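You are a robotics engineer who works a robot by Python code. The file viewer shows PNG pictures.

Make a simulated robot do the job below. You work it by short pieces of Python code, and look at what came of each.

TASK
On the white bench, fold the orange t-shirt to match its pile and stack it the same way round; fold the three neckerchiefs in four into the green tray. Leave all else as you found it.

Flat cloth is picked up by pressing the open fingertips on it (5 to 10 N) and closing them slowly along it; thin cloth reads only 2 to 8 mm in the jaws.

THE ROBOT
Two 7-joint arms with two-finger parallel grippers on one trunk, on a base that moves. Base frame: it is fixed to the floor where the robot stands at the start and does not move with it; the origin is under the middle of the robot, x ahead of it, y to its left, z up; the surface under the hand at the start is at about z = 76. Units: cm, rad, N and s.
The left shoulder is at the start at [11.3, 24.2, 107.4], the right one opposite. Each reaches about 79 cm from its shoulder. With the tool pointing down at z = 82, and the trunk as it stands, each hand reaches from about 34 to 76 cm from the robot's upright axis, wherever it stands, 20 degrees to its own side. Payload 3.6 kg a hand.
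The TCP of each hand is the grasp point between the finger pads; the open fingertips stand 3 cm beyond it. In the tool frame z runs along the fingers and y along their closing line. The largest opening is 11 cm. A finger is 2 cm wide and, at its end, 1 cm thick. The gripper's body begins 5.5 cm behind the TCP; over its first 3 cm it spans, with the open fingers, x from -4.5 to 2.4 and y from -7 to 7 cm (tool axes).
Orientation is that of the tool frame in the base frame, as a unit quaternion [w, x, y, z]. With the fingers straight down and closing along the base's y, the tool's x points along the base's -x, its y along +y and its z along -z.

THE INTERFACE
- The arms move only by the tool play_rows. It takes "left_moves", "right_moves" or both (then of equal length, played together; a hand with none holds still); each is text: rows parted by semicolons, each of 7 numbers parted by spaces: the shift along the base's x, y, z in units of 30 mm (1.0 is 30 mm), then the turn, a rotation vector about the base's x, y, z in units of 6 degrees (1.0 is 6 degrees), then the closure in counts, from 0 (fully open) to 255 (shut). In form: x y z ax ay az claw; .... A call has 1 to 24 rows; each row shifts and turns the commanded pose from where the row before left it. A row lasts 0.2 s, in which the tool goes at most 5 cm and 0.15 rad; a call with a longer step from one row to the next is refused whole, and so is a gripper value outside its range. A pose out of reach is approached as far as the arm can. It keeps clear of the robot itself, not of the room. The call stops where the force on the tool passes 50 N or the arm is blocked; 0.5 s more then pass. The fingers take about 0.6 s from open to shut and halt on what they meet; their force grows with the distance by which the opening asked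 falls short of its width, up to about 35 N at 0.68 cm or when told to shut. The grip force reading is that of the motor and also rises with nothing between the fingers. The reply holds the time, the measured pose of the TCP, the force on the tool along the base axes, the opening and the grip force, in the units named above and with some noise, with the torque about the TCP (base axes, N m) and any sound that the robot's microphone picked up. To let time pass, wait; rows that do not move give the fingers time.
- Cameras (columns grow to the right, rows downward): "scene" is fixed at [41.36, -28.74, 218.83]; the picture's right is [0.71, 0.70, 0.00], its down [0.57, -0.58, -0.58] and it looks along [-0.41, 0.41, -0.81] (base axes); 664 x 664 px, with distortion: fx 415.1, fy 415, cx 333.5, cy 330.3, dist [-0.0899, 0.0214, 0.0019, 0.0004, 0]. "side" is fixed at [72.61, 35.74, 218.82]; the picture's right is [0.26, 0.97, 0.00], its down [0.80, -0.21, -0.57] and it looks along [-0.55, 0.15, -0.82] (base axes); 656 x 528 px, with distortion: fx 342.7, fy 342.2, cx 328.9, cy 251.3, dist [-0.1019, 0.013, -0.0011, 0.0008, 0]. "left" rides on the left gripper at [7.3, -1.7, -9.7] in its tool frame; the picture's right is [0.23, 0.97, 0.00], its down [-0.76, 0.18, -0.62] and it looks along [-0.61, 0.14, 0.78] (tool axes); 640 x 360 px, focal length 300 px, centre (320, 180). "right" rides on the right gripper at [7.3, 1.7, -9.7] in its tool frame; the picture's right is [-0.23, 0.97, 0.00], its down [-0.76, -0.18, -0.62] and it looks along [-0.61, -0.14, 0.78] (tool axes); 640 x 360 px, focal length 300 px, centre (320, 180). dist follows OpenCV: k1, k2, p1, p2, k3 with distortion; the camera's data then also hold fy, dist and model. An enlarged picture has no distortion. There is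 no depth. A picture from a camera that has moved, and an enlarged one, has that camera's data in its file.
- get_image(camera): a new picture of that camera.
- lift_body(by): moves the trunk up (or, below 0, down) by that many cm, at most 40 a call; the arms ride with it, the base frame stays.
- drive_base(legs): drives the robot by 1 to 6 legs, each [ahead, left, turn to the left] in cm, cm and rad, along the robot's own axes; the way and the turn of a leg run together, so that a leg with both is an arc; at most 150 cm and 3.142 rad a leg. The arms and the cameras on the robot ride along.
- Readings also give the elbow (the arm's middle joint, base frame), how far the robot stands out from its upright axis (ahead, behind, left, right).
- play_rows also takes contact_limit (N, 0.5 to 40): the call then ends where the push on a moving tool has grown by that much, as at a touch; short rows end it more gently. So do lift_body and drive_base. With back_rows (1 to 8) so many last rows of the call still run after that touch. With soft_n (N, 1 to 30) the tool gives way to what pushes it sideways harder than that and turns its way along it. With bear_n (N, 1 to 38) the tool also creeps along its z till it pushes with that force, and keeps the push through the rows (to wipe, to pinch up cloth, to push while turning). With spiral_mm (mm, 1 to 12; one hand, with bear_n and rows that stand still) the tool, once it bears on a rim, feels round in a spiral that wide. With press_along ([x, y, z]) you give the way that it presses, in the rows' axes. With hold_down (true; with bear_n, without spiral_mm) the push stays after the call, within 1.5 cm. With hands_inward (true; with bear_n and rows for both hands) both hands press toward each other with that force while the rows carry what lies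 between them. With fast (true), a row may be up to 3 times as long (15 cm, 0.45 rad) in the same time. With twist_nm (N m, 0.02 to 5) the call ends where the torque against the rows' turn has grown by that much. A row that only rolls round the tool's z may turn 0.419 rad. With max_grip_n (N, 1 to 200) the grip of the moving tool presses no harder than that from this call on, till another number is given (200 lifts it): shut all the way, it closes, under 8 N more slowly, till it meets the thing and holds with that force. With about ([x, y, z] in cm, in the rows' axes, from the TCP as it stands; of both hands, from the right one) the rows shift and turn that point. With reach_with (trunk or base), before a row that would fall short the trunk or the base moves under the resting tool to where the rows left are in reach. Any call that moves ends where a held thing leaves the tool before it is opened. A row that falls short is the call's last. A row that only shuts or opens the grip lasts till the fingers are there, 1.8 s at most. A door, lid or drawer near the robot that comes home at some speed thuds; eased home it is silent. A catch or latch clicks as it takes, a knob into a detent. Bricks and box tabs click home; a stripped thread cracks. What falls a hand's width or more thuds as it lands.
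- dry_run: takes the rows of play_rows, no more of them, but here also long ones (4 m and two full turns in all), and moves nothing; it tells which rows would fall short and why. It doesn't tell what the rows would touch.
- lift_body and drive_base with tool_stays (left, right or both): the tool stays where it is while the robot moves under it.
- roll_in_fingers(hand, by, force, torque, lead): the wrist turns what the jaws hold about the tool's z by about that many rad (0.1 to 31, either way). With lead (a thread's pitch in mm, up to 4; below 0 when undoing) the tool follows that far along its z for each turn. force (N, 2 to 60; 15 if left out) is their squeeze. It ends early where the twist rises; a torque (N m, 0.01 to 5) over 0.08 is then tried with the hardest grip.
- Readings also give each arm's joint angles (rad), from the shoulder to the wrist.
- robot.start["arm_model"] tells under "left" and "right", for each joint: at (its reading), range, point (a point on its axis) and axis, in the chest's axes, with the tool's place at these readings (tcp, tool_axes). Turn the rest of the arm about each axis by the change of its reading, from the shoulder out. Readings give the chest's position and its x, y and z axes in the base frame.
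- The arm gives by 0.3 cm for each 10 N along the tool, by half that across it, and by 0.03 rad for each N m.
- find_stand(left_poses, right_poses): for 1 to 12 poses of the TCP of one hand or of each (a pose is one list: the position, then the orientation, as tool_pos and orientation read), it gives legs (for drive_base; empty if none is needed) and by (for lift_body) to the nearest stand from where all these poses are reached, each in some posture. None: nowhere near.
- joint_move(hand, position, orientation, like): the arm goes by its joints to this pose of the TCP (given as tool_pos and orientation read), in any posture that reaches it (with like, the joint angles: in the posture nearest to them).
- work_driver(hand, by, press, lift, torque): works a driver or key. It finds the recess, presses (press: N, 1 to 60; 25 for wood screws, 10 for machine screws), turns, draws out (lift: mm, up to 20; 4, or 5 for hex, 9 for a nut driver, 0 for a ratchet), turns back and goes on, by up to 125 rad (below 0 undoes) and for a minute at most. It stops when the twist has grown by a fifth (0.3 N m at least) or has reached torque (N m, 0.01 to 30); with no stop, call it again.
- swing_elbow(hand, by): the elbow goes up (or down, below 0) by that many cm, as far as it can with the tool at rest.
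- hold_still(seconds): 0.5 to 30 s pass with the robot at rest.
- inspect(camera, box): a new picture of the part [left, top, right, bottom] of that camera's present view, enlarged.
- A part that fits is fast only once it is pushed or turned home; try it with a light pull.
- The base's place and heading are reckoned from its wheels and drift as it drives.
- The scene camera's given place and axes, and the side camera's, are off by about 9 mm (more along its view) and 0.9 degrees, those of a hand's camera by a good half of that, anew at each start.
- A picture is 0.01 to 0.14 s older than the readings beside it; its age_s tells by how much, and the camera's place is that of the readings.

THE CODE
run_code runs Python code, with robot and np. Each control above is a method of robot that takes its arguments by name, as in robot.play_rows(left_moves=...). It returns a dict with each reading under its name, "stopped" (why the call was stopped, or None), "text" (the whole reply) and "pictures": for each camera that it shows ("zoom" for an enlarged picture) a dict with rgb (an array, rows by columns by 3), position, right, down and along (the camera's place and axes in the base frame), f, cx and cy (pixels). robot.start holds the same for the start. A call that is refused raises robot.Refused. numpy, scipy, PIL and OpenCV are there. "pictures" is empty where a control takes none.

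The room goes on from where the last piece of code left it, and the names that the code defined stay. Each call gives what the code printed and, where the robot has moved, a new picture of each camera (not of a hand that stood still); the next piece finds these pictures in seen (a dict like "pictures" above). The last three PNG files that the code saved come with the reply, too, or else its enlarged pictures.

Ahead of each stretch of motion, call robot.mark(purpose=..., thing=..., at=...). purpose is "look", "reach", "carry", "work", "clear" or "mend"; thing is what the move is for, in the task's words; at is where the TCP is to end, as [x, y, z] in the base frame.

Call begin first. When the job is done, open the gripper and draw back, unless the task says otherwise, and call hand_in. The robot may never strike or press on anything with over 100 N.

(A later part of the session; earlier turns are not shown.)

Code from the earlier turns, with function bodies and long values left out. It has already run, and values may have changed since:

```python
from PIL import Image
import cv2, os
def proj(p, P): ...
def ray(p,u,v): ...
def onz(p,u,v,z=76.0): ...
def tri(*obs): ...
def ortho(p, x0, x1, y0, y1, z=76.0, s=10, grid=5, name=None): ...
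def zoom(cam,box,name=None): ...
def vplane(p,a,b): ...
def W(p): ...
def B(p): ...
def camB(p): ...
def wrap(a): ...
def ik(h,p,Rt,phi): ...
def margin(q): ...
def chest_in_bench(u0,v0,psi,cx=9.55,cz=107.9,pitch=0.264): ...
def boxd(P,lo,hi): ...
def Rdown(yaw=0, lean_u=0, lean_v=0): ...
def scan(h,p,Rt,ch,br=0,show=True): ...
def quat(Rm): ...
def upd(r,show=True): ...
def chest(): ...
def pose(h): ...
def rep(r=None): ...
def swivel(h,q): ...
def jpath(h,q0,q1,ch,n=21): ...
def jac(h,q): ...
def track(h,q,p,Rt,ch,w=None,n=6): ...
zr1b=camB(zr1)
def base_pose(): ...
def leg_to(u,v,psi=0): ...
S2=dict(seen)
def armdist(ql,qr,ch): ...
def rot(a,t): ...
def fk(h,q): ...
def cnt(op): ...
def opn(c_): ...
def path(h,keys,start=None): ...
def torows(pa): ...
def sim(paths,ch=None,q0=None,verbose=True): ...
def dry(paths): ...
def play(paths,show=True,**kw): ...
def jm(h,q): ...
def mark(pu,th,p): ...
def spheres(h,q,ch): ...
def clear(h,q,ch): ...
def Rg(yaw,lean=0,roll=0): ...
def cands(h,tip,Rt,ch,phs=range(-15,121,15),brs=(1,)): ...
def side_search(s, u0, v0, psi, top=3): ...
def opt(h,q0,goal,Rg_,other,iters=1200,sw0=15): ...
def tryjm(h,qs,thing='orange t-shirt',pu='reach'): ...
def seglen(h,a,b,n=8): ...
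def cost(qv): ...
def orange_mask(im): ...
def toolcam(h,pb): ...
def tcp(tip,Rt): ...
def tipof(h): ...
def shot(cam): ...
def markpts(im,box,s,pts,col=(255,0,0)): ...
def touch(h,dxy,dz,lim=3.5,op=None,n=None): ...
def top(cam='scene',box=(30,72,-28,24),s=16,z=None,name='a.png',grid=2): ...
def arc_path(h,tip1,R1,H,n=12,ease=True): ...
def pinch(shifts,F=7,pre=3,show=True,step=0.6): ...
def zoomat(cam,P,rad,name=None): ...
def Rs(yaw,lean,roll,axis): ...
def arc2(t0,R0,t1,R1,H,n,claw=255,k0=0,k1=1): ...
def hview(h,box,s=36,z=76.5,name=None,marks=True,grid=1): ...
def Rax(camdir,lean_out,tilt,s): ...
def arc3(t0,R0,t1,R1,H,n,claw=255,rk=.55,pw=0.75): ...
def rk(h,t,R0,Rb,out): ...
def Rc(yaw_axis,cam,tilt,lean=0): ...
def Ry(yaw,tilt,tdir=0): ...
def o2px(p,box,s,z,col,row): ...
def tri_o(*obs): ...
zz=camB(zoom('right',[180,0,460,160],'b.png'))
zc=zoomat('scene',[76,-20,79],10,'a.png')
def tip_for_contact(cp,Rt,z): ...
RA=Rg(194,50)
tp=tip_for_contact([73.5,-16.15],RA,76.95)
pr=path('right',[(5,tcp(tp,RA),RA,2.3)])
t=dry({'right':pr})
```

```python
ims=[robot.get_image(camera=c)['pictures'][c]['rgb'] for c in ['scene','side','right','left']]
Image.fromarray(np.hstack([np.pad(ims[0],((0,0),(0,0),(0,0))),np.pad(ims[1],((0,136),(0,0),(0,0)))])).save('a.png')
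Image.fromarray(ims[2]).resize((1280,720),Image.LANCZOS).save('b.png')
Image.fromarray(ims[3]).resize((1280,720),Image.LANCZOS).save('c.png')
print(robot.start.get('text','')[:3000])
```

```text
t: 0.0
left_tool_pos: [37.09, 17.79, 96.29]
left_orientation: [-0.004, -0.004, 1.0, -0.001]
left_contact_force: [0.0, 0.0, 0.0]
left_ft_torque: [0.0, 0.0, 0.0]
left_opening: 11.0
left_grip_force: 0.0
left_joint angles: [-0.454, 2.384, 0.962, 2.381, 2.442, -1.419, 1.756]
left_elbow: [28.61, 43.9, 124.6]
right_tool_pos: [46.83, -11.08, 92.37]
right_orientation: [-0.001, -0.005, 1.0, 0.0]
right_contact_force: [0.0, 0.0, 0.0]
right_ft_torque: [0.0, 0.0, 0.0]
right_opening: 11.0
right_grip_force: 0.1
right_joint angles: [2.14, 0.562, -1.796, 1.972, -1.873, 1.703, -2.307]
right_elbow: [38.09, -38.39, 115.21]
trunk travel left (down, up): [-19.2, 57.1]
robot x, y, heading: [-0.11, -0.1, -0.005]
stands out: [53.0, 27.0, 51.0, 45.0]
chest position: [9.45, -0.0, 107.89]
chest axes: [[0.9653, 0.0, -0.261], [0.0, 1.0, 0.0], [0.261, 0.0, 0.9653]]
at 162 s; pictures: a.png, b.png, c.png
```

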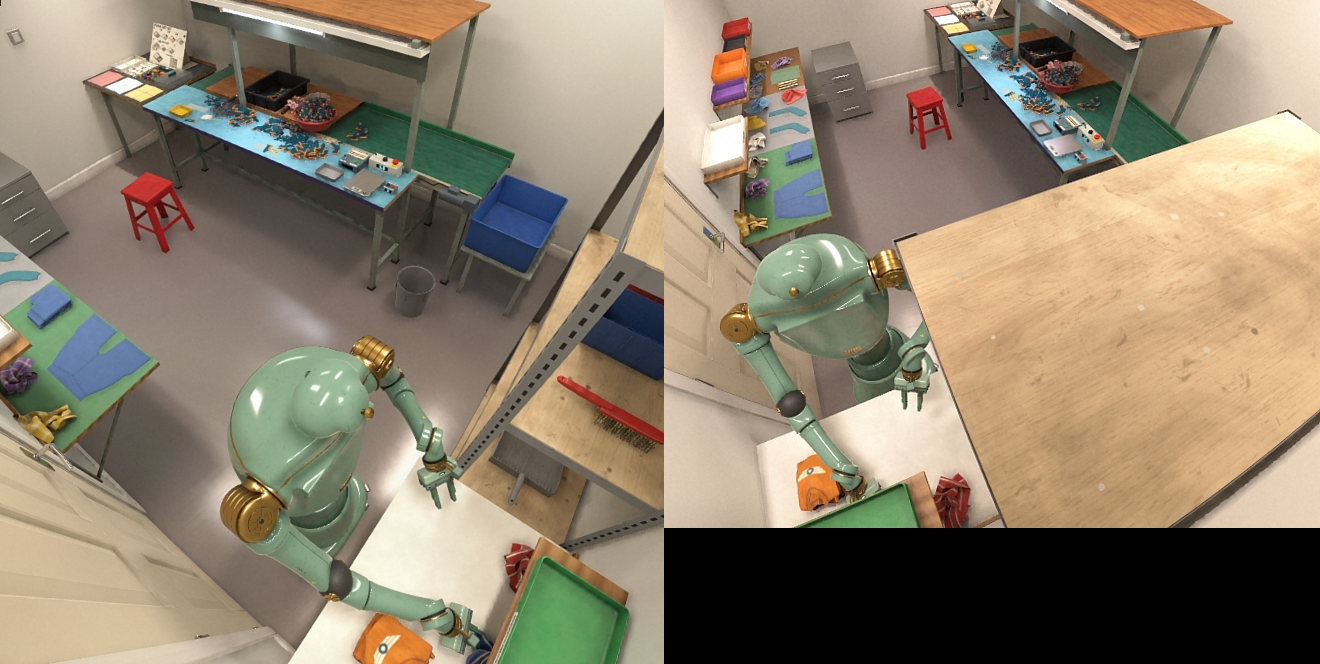

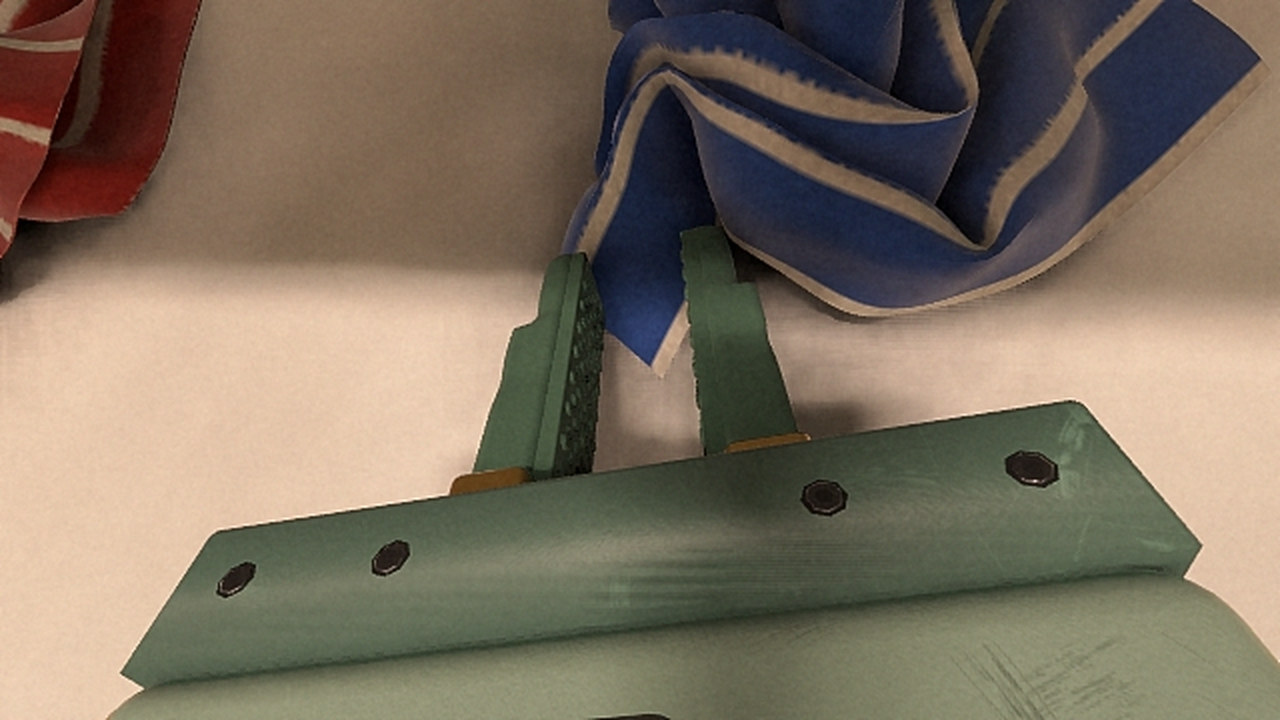

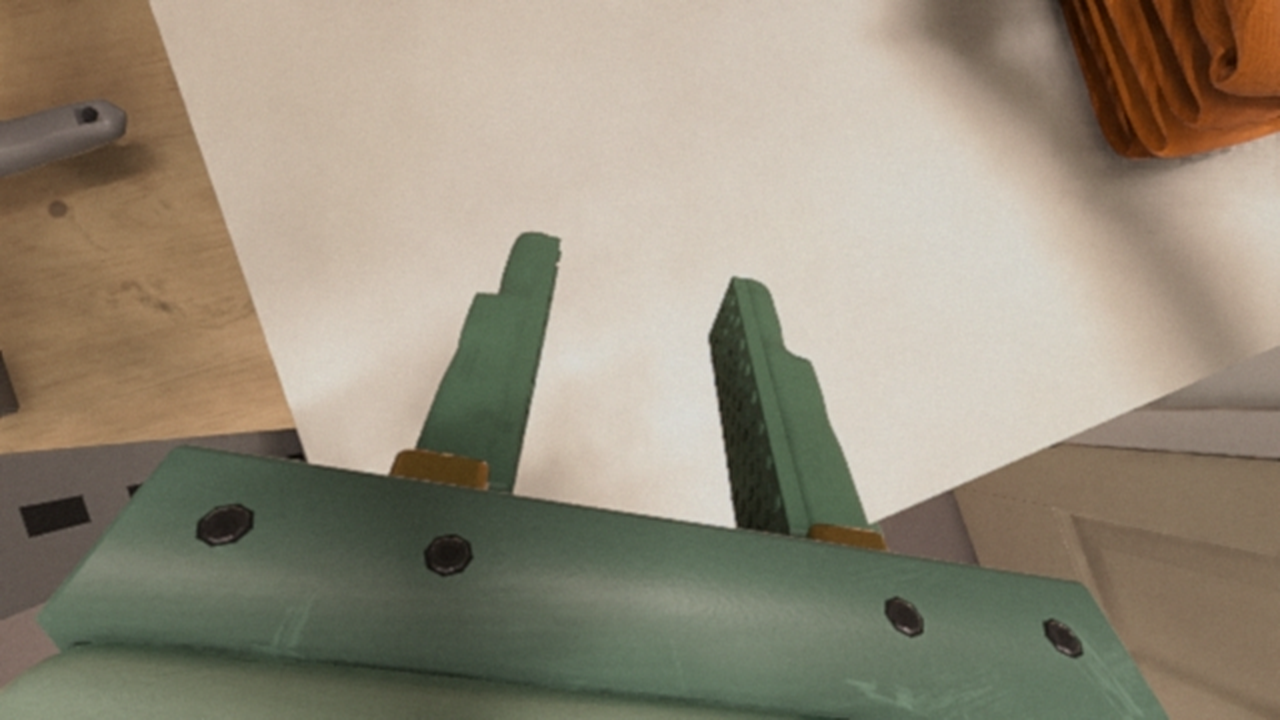

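```python
mark('reach','blue neckerchief',pose('right')[0]-[0,0,.6])
r=pinch({'right':np.zeros(3)},pre=5)
print(tipof('right'))
```

```text
left_mean force : [0.35, 0.16, -0.67]
   right_mean force : [-0.4, -0.03, 5.92]
   right joints allow a turn about the tool's z of : [6.283, -2.269]
l tcp [45.11  6.97 94.26] z [ 0.61 -0.36 -0.71] y [-0.5  -0.86 -0.  ] open 4.1 grip 0.1 F [ 0.39 -0.06 -0.6 ] 
    q [ 0.07  0.46 -0.42  2.34  0.79 -1.54 -2.53] elb [13. 30. 96.] post 6.2
r tcp [ 72.01 -16.48  79.06] z [ 0.75  0.19 -0.64] y [ 0.24 -0.97 -0.  ] open 0.16 grip 35.3 F [-1.    0.06  7.1 ] 
    q [ 0.8  -0.02 -0.62  0.62  0.24 -0.45 -2.69] elb [ 33. -29. 103.] table 3.7
[ 74.26 -15.91  77.15]
at 165 s; pictures: scene, right, side
```

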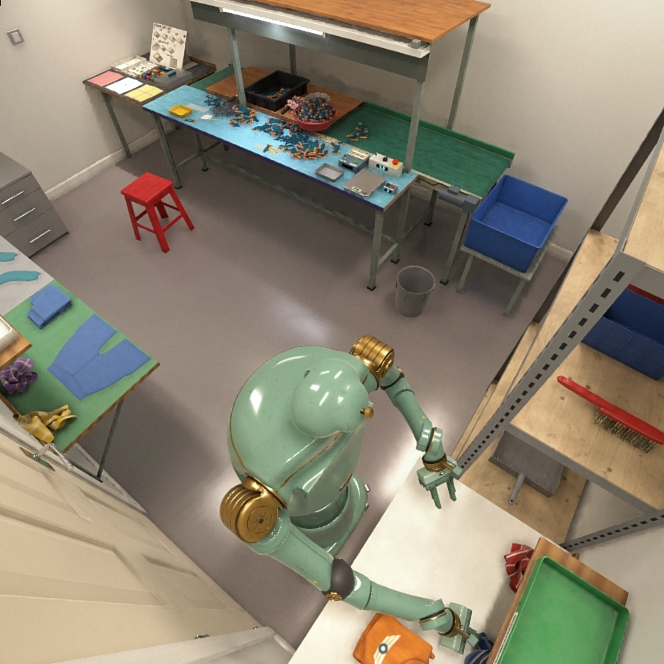

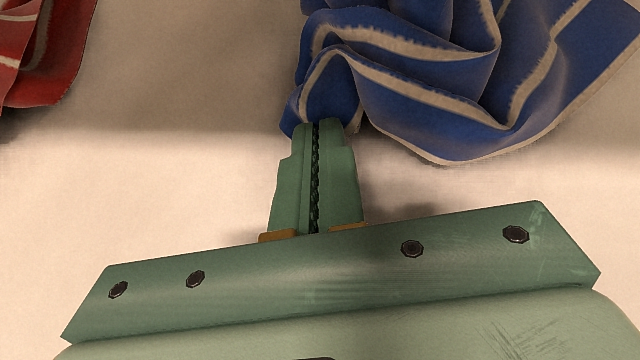

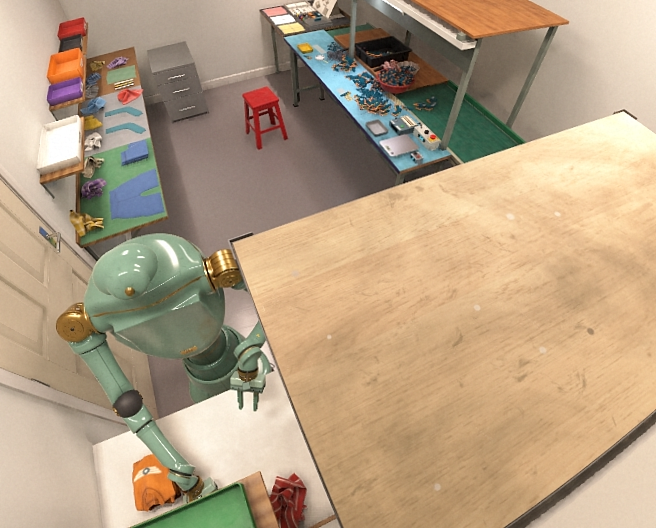

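```python
pr=path('right',[(2,[70.5,-15.5,81.5],None,None),(4,[61,-9,90],Rg(194,50),None),(4,[54,-6,104],Rg(196,58),None),(5,[51,-8,118],Rg(198,68),None)])
pl=path('left',[(8,[40,10,95],Rg(142,65),4),(7,[38,9,96],Rg(138,80),4)])
Q,w=sim({'left':pl,'right':pr}); print(w); dry({'left':pl,'right':pr})
```

```text
sim 15 rows {'l.jl': (-0.22, 15), 'r.table': (4.81, 1), 'r.torso': (-5.37, 15), 'r.jl': (0.01, 15)}
    left [-0.42  0.82 -0.33  2.32  0.59 -0.1  -3.22] sw 72
    right [ 0.43 -0.4  -0.53  2.32  0.28 -1.95 -2.53] sw -14
{'l.post': (5.0, 4), 'l.rackshelf': (15.24, 1), 'l.wall': (59.68, 1), 'l.shelf': (23.43, 1), 'l.table': (16.22, 15), 'l.torso': (7.97, 15), 'l.camarm': (9.07, 15), 'l.jl': (-0.22, 15), 'l.q4': (2.12, 15), 'l.step': (3.97, 1), 'l.turn': (0.1, 1), 'r.post': (23.17, 10), 'r.rackshelf': (24.61, 13), 'r.wall': (19.98, 3), 'r.shelf': (6.77, 4), 'r.table': (4.81, 1), 'r.torso': (-5.37, 15), 'r.camarm': (8.9, 15), 'r.jl': (0.01, 15), 'r.q4': (0.54, 1), 'r.step': (0.71, 8), 'r.turn': (0.11, 7), 'arms': (17.46, 9)}
dry: every row is in reach
at 165 s; pictures: scene, side
```

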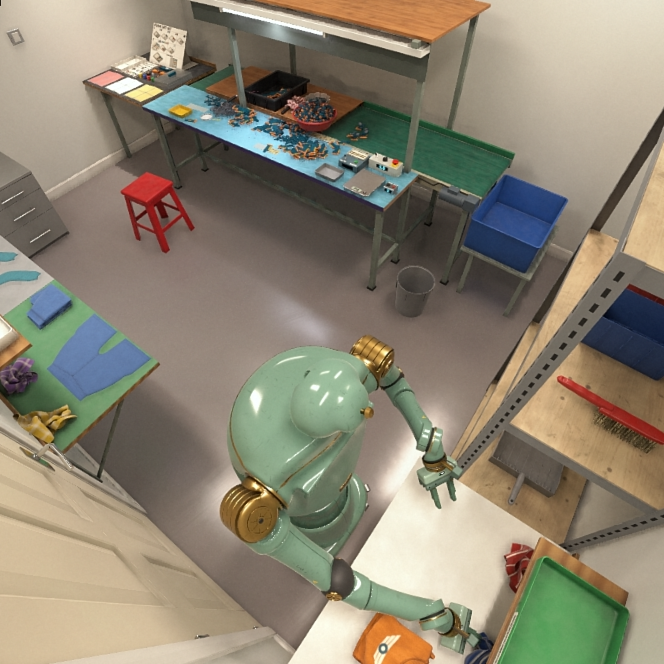

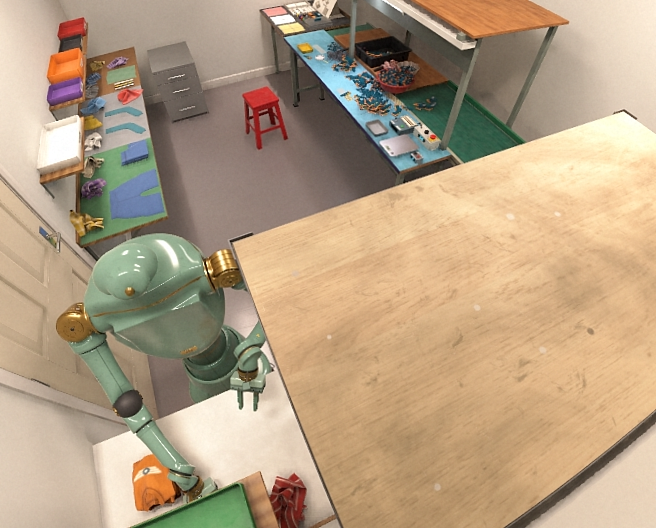

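```python
for (u,v) in [(53,-9),(56,-12)]:
  for yaw in [195,210,225]:
    for lean in [65,85]:
        pr=path('right',[(2,[70.5,-15.5,81.5],None,None),(4,[61,-10,90],Rg(194+(yaw-194)*.3,52),None),(4,[u+2,v+1,104],Rg(194+(yaw-194)*.7,50+(lean-50)*.55),None),(5,[u,v,118],Rg(yaw,lean),None)])
        Q,w=sim({'right':pr},verbose=False)
        print(u,v,yaw,lean,Q['right'],round(swivel('right',Q['right'])),{k:w[k][0] for k in['r.torso','r.jl','r.shelf','r.wall','r.camarm']})
for yaw in [130,145,160]:
    for lean in [65,80,90]:
        pl=path('left',[(15,[39,8,96],Rg(yaw,lean),4)])
        Q,w=sim({'left':pl},verbose=False)
        print(yaw,lean,Q['left'],round(swivel('left',Q['left'])),{k:w[k][0] for k in['l.torso','l.jl','l.post','l.camarm']})
```

```text
53 -9 195 65 [ 0.5  -0.42 -0.47  2.25  0.29 -2.   -2.51] -15 {'r.torso': -5.01, 'r.jl': -0.02, 'r.shelf': 6.99, 'r.wall': 19.83, 'r.camarm': 8.8}
53 -9 195 85 [ 0.4  -0.13 -0.62  2.3   0.02 -1.41 -2.48] -1 {'r.torso': -1.36, 'r.jl': 0.22, 'r.shelf': 6.99, 'r.wall': 19.83, 'r.camarm': 9.46}
53 -9 210 65 [ 0.59 -0.24 -0.39  2.27  0.76 -2.08 -2.48] -5 {'r.torso': -0.93, 'r.jl': 0.16, 'r.shelf': 6.93, 'r.wall': 19.36, 'r.camarm': 8.67}
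53 -9 210 85 [ 0.47  0.05 -0.54  2.32  0.43 -1.34 -2.56] 9 {'r.torso': 2.28, 'r.jl': 0.19, 'r.shelf': 6.93, 'r.wall': 18.84, 'r.camarm': 9.6}
53 -9 225 65 [ 0.72  0.08 -0.41  2.23  1.16 -1.89 -2.45] 14 {'r.torso': 3.45, 'r.jl': 0.29, 'r.shelf': 6.87, 'r.wall': 17.46, 'r.camarm': 8.93}
53 -9 225 85 [ 0.57  0.27 -0.5   2.27  0.82 -1.15 -2.69] 23 {'r.torso': 3.45, 'r.jl': 0.24, 'r.shelf': 6.87, 'r.wall': 12.27, 'r.camarm': 9.6}
56 -12 195 65 [ 0.58 -0.32 -0.36  2.21  0.43 -2.   -2.49] -9 {'r.torso': -2.12, 'r.jl': 0.09, 'r.shelf': 7.2, 'r.wall': 19.89, 'r.camarm': 8.79}
56 -12 195 85 [ 0.46 -0.05 -0.52  2.26  0.14 -1.37 -2.49] 3 {'r.torso': 1.12, 'r.jl': 0.25, 'r.shelf': 7.2, 'r.wall': 19.89, 'r.camarm': 9.51}
56 -12 210 65 [ 0.67 -0.08 -0.34  2.21  0.89 -1.99 -2.44] 4 {'r.torso': 2.26, 'r.jl': 0.3, 'r.shelf': 7.14, 'r.wall': 19.21, 'r.camarm': 8.78}
56 -12 210 85 [ 0.52  0.15 -0.46  2.26  0.54 -1.26 -2.59] 15 {'r.torso': 2.26, 'r.jl': 0.25, 'r.shelf': 7.14, 'r.wall': 15.69, 'r.camarm': 9.6}
56 -12 225 65 [ 0.78  0.22 -0.4   2.14  1.23 -1.74 -2.52] 22 {'r.torso': 3.38, 'r.jl': 0.34, 'r.shelf': 7.07, 'r.wall': 13.27, 'r.camarm': 9.18}
56 -12 225 85 [ 0.61  0.36 -0.46  2.18  0.93 -1.05 -2.76] 28 {'r.torso': 3.38, 'r.jl': 0.24, 'r.shelf': 7.07, 'r.wall': 9.25, 'r.camarm': 9.6}
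130 65 [-0.24  0.85 -0.33  2.39  0.95 -0.62 -3.18] 64 {'l.torso': 9.26, 'l.jl': -0.18, 'l.post': 5.73, 'l.camarm': 9.48}
130 80 [-0.18  1.   -0.55  2.26  0.82  0.   -3.37] 83 {'l.torso': 9.21, 'l.jl': -0.37, 'l.post': 5.62, 'l.camarm': 8.85}
130 90 [-0.1   1.01 -0.71  2.16  0.59  0.34 -3.35] 89 {'l.torso': 9.16, 'l.jl': -0.34, 'l.post': 5.58, 'l.camarm': 7.94}
145 65 [-0.35  0.62 -0.3   2.47  0.5  -0.76 -2.85] 42 {'l.torso': 6.03, 'l.jl': 0.04, 'l.post': 6.18, 'l.camarm': 9.46}
145 80 [-0.44  0.62 -0.31  2.34  0.33 -0.24 -3.03] 48 {'l.torso': 6.29, 'l.jl': -0.02, 'l.post': 6.13, 'l.camarm': 9.31}
145 90 [-0.44  0.61 -0.34  2.23  0.24  0.09 -3.12] 50 {'l.torso': 6.47, 'l.jl': -0.12, 'l.post': 6.1, 'l.camarm': 8.64}
160 65 [-0.41  0.41 -0.37  2.5   0.1  -0.9  -2.59] 10 {'l.torso': 1.63, 'l.jl': 0.01, 'l.post': 6.28, 'l.camarm': 9.44}
160 80 [-0.54  0.32 -0.29  2.37 -0.12 -0.34 -2.77] 1 {'l.torso': 1.45, 'l.jl': 0.09, 'l.post': 6.26, 'l.camarm': 9.41}
160 90 [-0.56  0.25 -0.25  2.26 -0.2   0.01 -2.91] -6 {'l.torso': 1.56, 'l.jl': 0.09, 'l.post': 6.25, 'l.camarm': 8.83}
at 165 s; pictures: none, as the robot has not moved
```

```python
yaw,lean=215,75
pr=path('right',[(2,[70.5,-15.5,81.5],None,None),(4,[61,-9.5,90],Rg(194+(yaw-194)*.3,52),None),(4,[55.5,-7.5,104],Rg(194+(yaw-194)*.7,50+(lean-50)*.55),None),(5,[54,-9,118],Rg(yaw,lean),None)])
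pl=path('left',[(15,[41,8.5,97],Rg(153,72),4)])
Q,w=sim({'left':pl,'right':pr})
mark('carry','blue neckerchief',pr[-1][0])
r=play({'left':pl,'right':pr})
robot.hold_still(seconds=1.0)
zs=zoomat('scene',[56,-7,98],26,'a.png'); zd=zoomat('side',[56,-7,98],26,'b.png')
```

```text
sim 15 rows {'l.jl': (0.07, 13), 'r.table': (4.81, 1), 'r.torso': (2.36, 9)}
    left [-0.37  0.5  -0.29  2.44  0.28 -0.65 -2.79] sw 30
    right [ 0.58  0.01 -0.45  2.27  0.75 -1.64 -2.55] sw 8
   left joints allow a turn about the tool's z of : [2.269, -2.443]
   right joints allow a turn about the tool's z of : [0.524, -2.793]
l tcp [40.97  8.57 96.92] z [ 0.85 -0.43 -0.31] y [-0.46 -0.89  0.01] open 4.1 grip 0.0 F [ 0.24  0.26 -0.8 ] 
    q [-0.35  0.59 -0.35  2.44  0.15 -0.64 -2.6 ] elb [  2.  34. 100.] torso 5.2
r tcp [ 53.95  -9.09 117.74] z [ 0.79  0.55 -0.27] y [ 0.57 -0.82  0.  ] open 0.16 grip 35.4 F [ 0.02  0.1  -0.2 ] 
    q [ 0.58  0.02 -0.45  2.28  0.75 -1.65 -2.54] elb [ 28. -30.  98.] torso 3.5
at 171 s; pictures: scene, right, left, side, a.png, b.png
```

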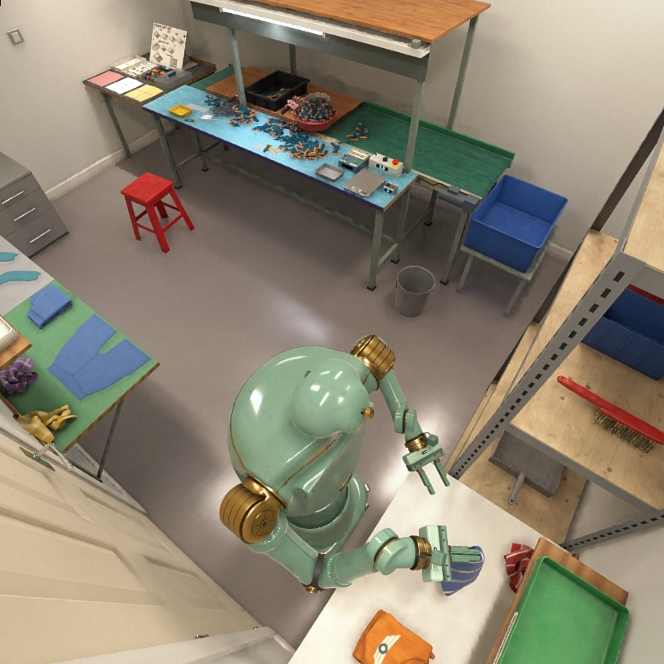

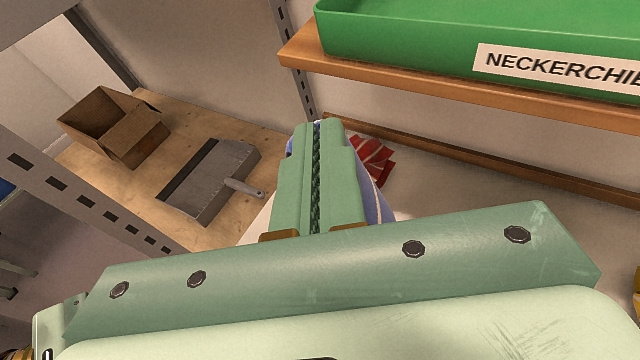

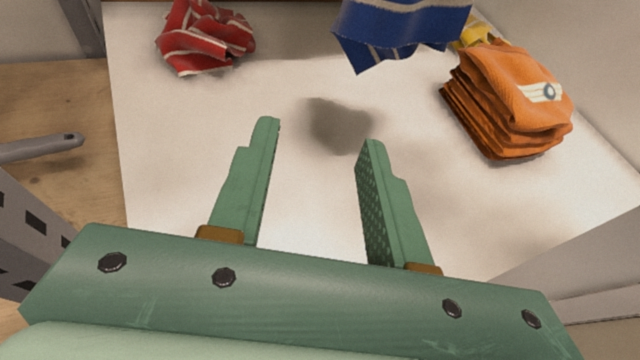

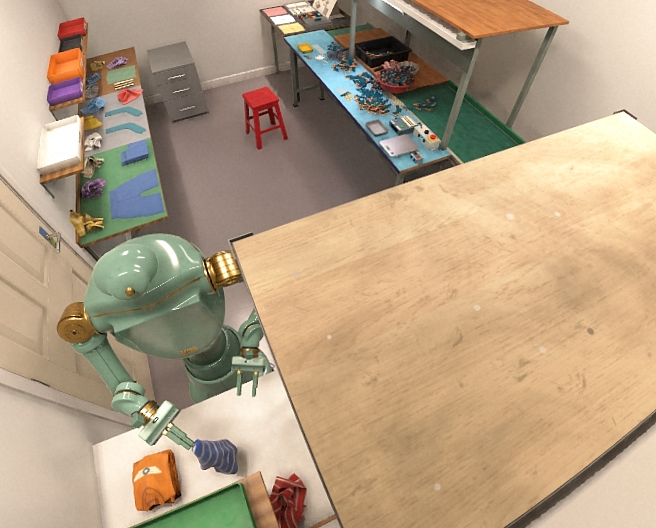

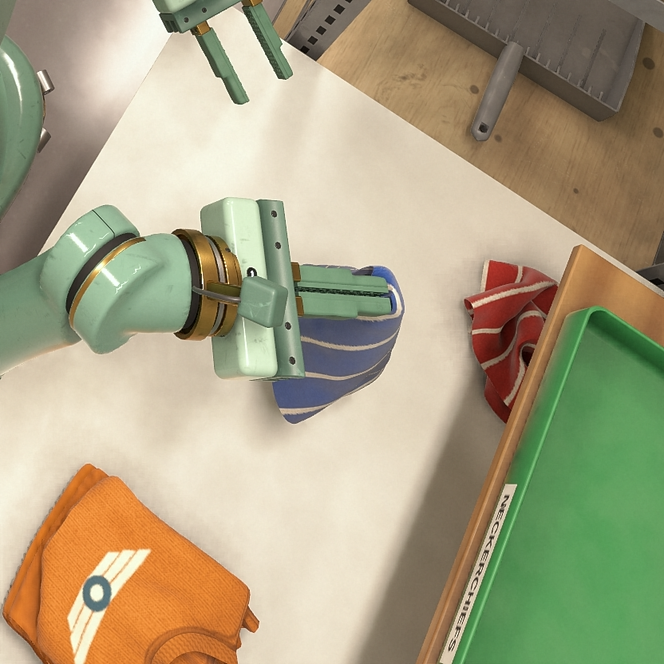

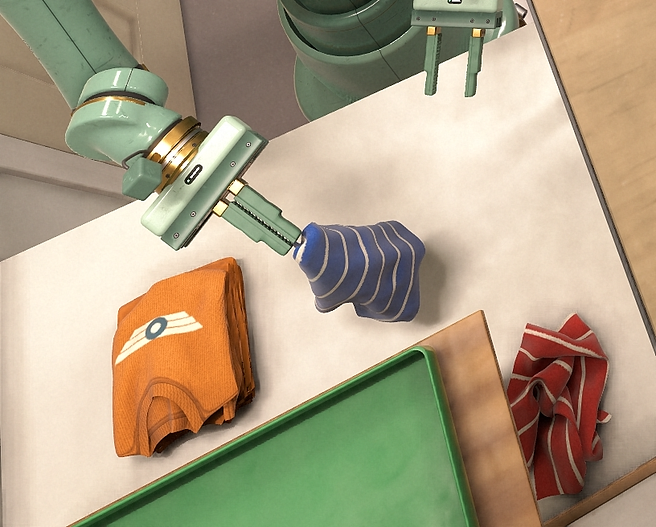

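```python
zl=camB(zoom('left',[310,0,500,107],'a.png'))
zs=zoomat('scene',[55,-8,100],14,'b.png'); zd=zoomat('side',[56,-7,100],16,'c.png')
print(zl['rgb'].shape,zs['rgb'].shape,zd['rgb'].shape)
```

```text
(360, 640, 3) (664, 664, 3) (527, 656, 3)
at 171 s; pictures: a.png, b.png, c.png
```

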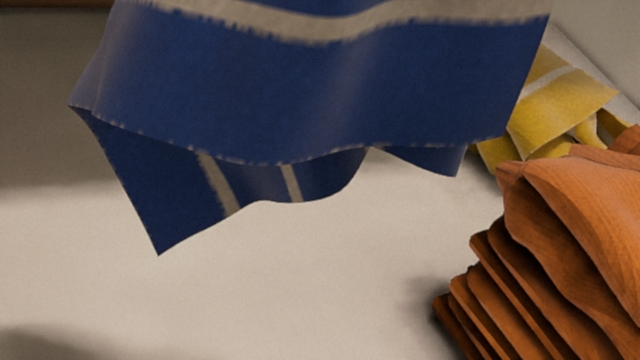

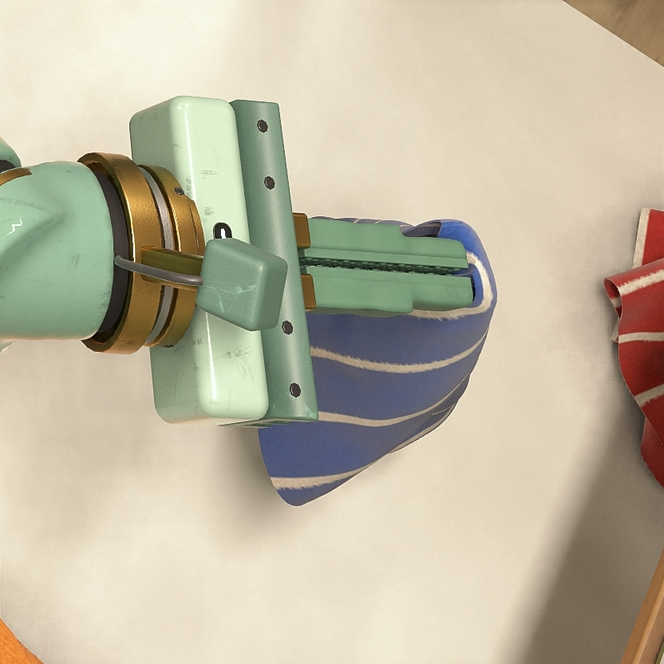

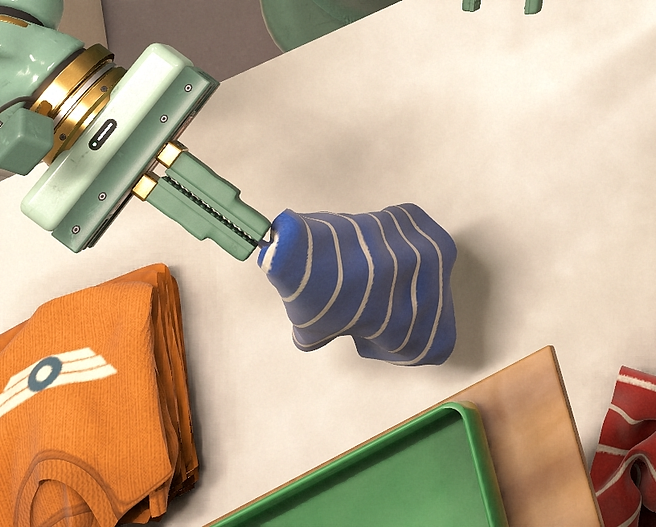

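```python
print('tip',tipof('right'))
for nm,(a,b) in dict(low=(158,255),fold=(70,105),c2=(457,177),rightfold=(505,135),mid=(270,165)).items():
    o,d=ray(zl,a,b); print(nm,[ (o+d*t).round(1).tolist() for t in (22,26,30,34,38)])
def drawray(p,img,o,d,ts,col):
    for t in ts:
        x,y=proj(p,o+d*t); cv2.circle(img,(int(x),int(y)),2,col,-1); cv2.putText(img,str(t),(int(x)+3,int(y)),0,.33,col,1)
i1=zs['rgb'].copy(); i2=zd['rgb'].copy()
for (a,b),col in zip([(158,255),(70,105),(457,177),(505,135),(270,165)],[(255,0,0),(0,160,0),(255,0,255),(0,0,0),(0,200,200)]):
    o,d=ray(zl,a,b)
    drawray(zs,i1,o,d,range(20,42,2),col); drawray(zd,i2,o,d,range(20,42,2),col)
Image.fromarray(i1).resize((1100,1100),Image.LANCZOS).save('a.png'); Image.fromarray(i2).resize((1312,1054),Image.LANCZOS).save('b.png')
```

```text
tip [ 56.32  -7.43 116.94]
low [[49.3, 1.6, 94.3], [51.8, -0.5, 92.1], [54.3, -2.7, 89.8], [56.8, -4.8, 87.5], [59.3, -6.9, 85.2]]
fold [[51.8, 3.1, 96.1], [54.7, 1.2, 94.1], [57.7, -0.7, 92.2], [60.6, -2.6, 90.2], [63.5, -4.4, 88.2]]
c2 [[47.2, -2.7, 97.4], [49.4, -5.7, 95.7], [51.5, -8.6, 94.0], [53.6, -11.5, 92.2], [55.7, -14.4, 90.5]]
rightfold [[47.2, -3.2, 98.3], [49.3, -6.3, 96.7], [51.4, -9.3, 95.1], [53.5, -12.3, 93.6], [55.7, -15.3, 92.0]]
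mid [[49.3, -0.2, 96.3], [51.8, -2.7, 94.4], [54.3, -5.1, 92.5], [56.8, -7.6, 90.6], [59.3, -10.1, 88.6]]
at 171 s; pictures: a.png, b.png
```

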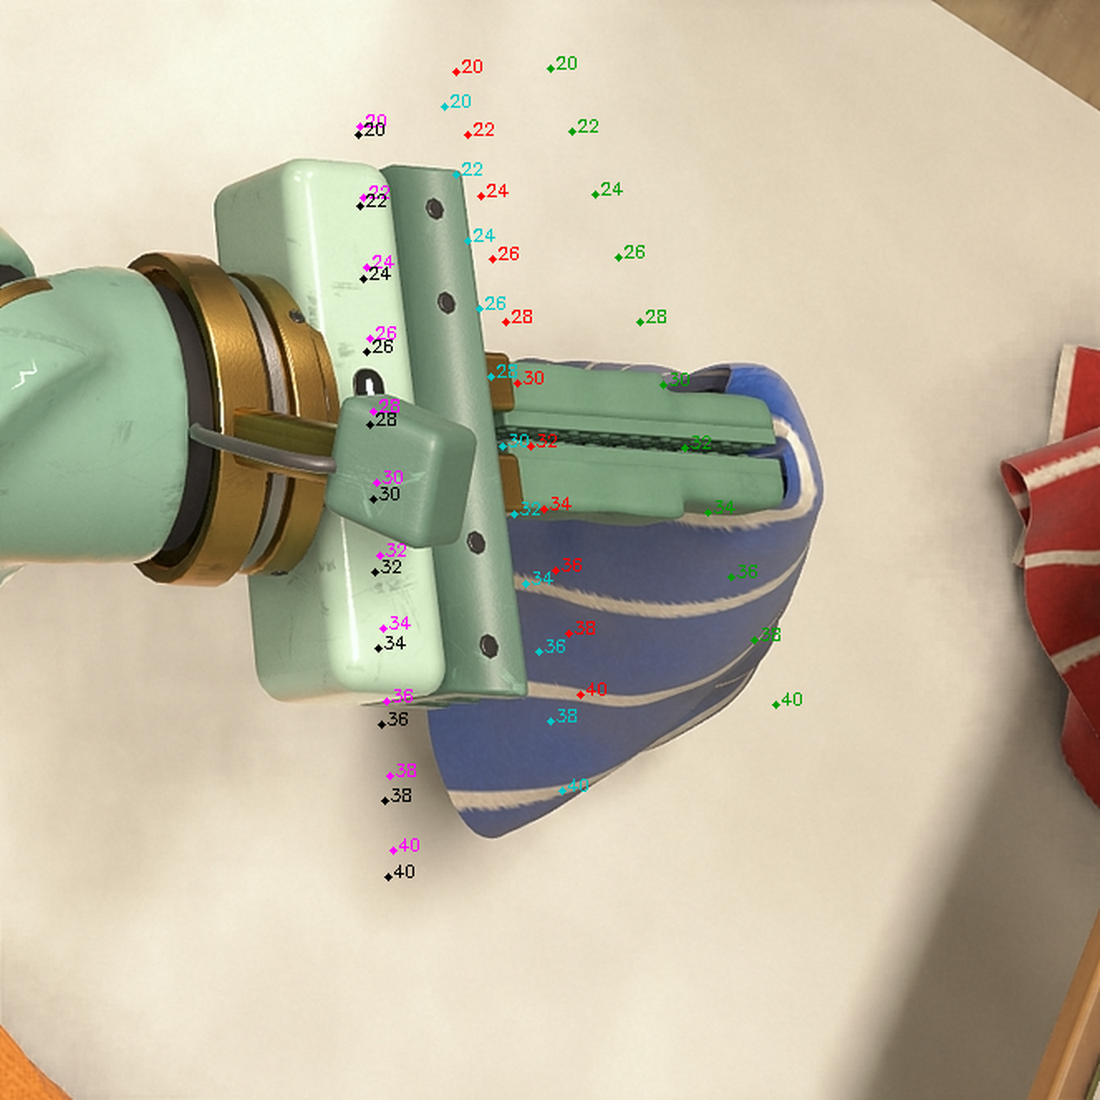

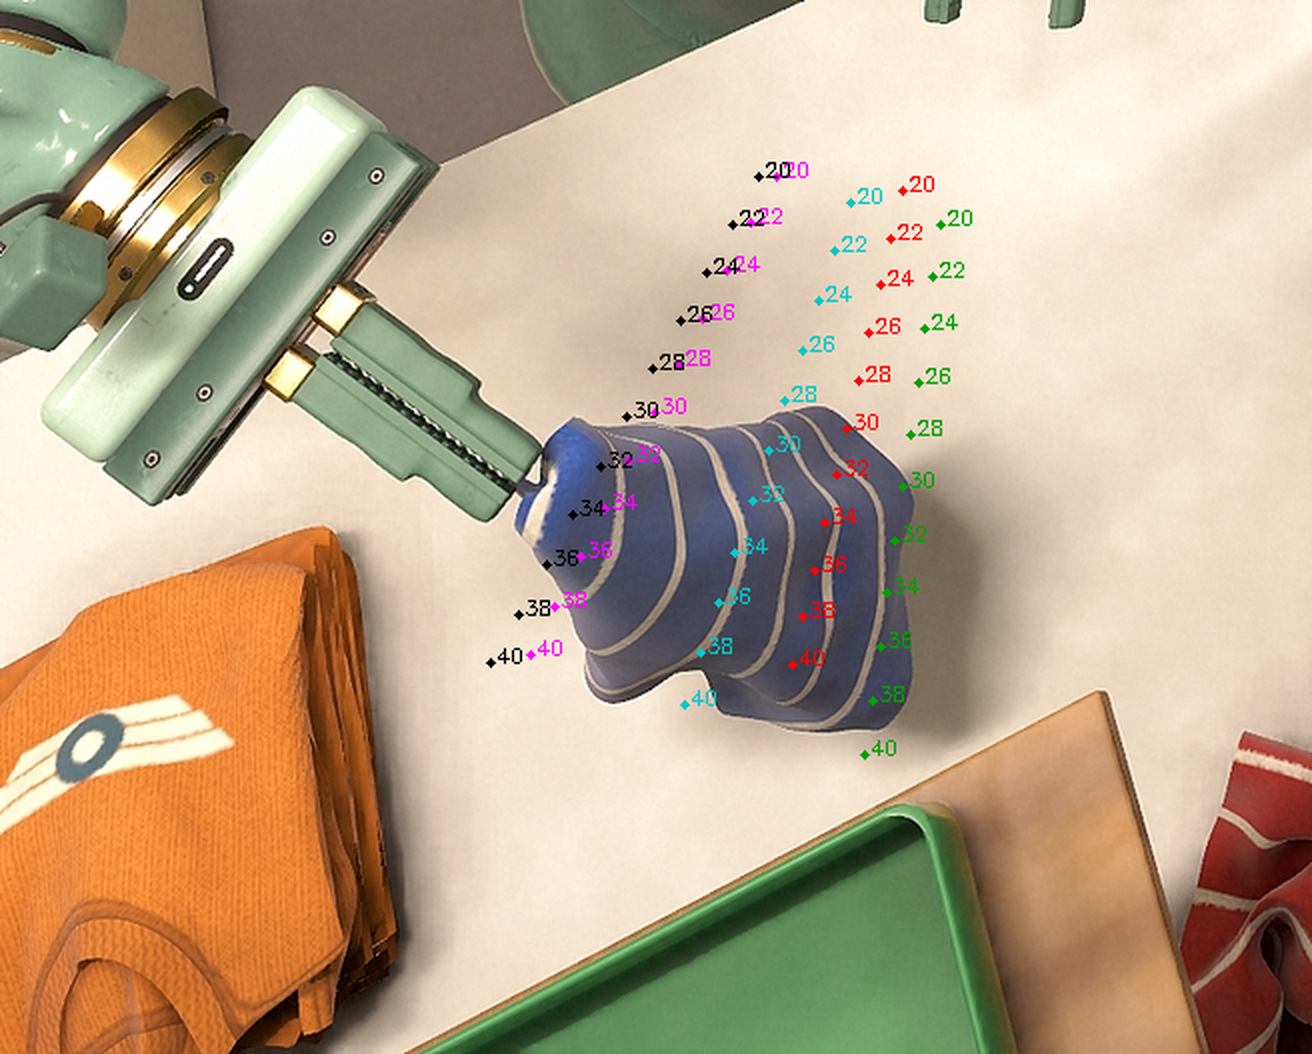

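```python
z2=camB(zoom('left',[395,0,495,56]))
im=(np.clip(z2['rgb']/255.*2.2,0,1)**.8*255).astype(np.uint8); Image.fromarray(im).resize((1280,720),Image.LANCZOS).save('a.png')
z3=camB(zoom('left',[320,10,440,78]))
im=(np.clip(z3['rgb']/255.*2.2,0,1)**.8*255).astype(np.uint8); Image.fromarray(im).resize((1280,720),Image.LANCZOS).save('b.png')
z4=camB(zoom('right',[250,100,450,230]))
Image.fromarray(z4['rgb']).resize((1280,int(1280*z4['rgb'].shape[0]/z4['rgb'].shape[1])),Image.LANCZOS).save('c.png')
k=664/1100
print(tri((zs,490*k,835*k),(zd,600/2,695/2)))
print(tri((zs,640*k,752*k),(zd,722/2,715/2)))
```

```text
(array([ 59.08, -13.83,  89.06]), [0.05, 0.05])
(array([61.71, -9.46, 89.7 ]), [0.08, 0.08])
at 171 s; pictures: a.png, b.png, c.png
```

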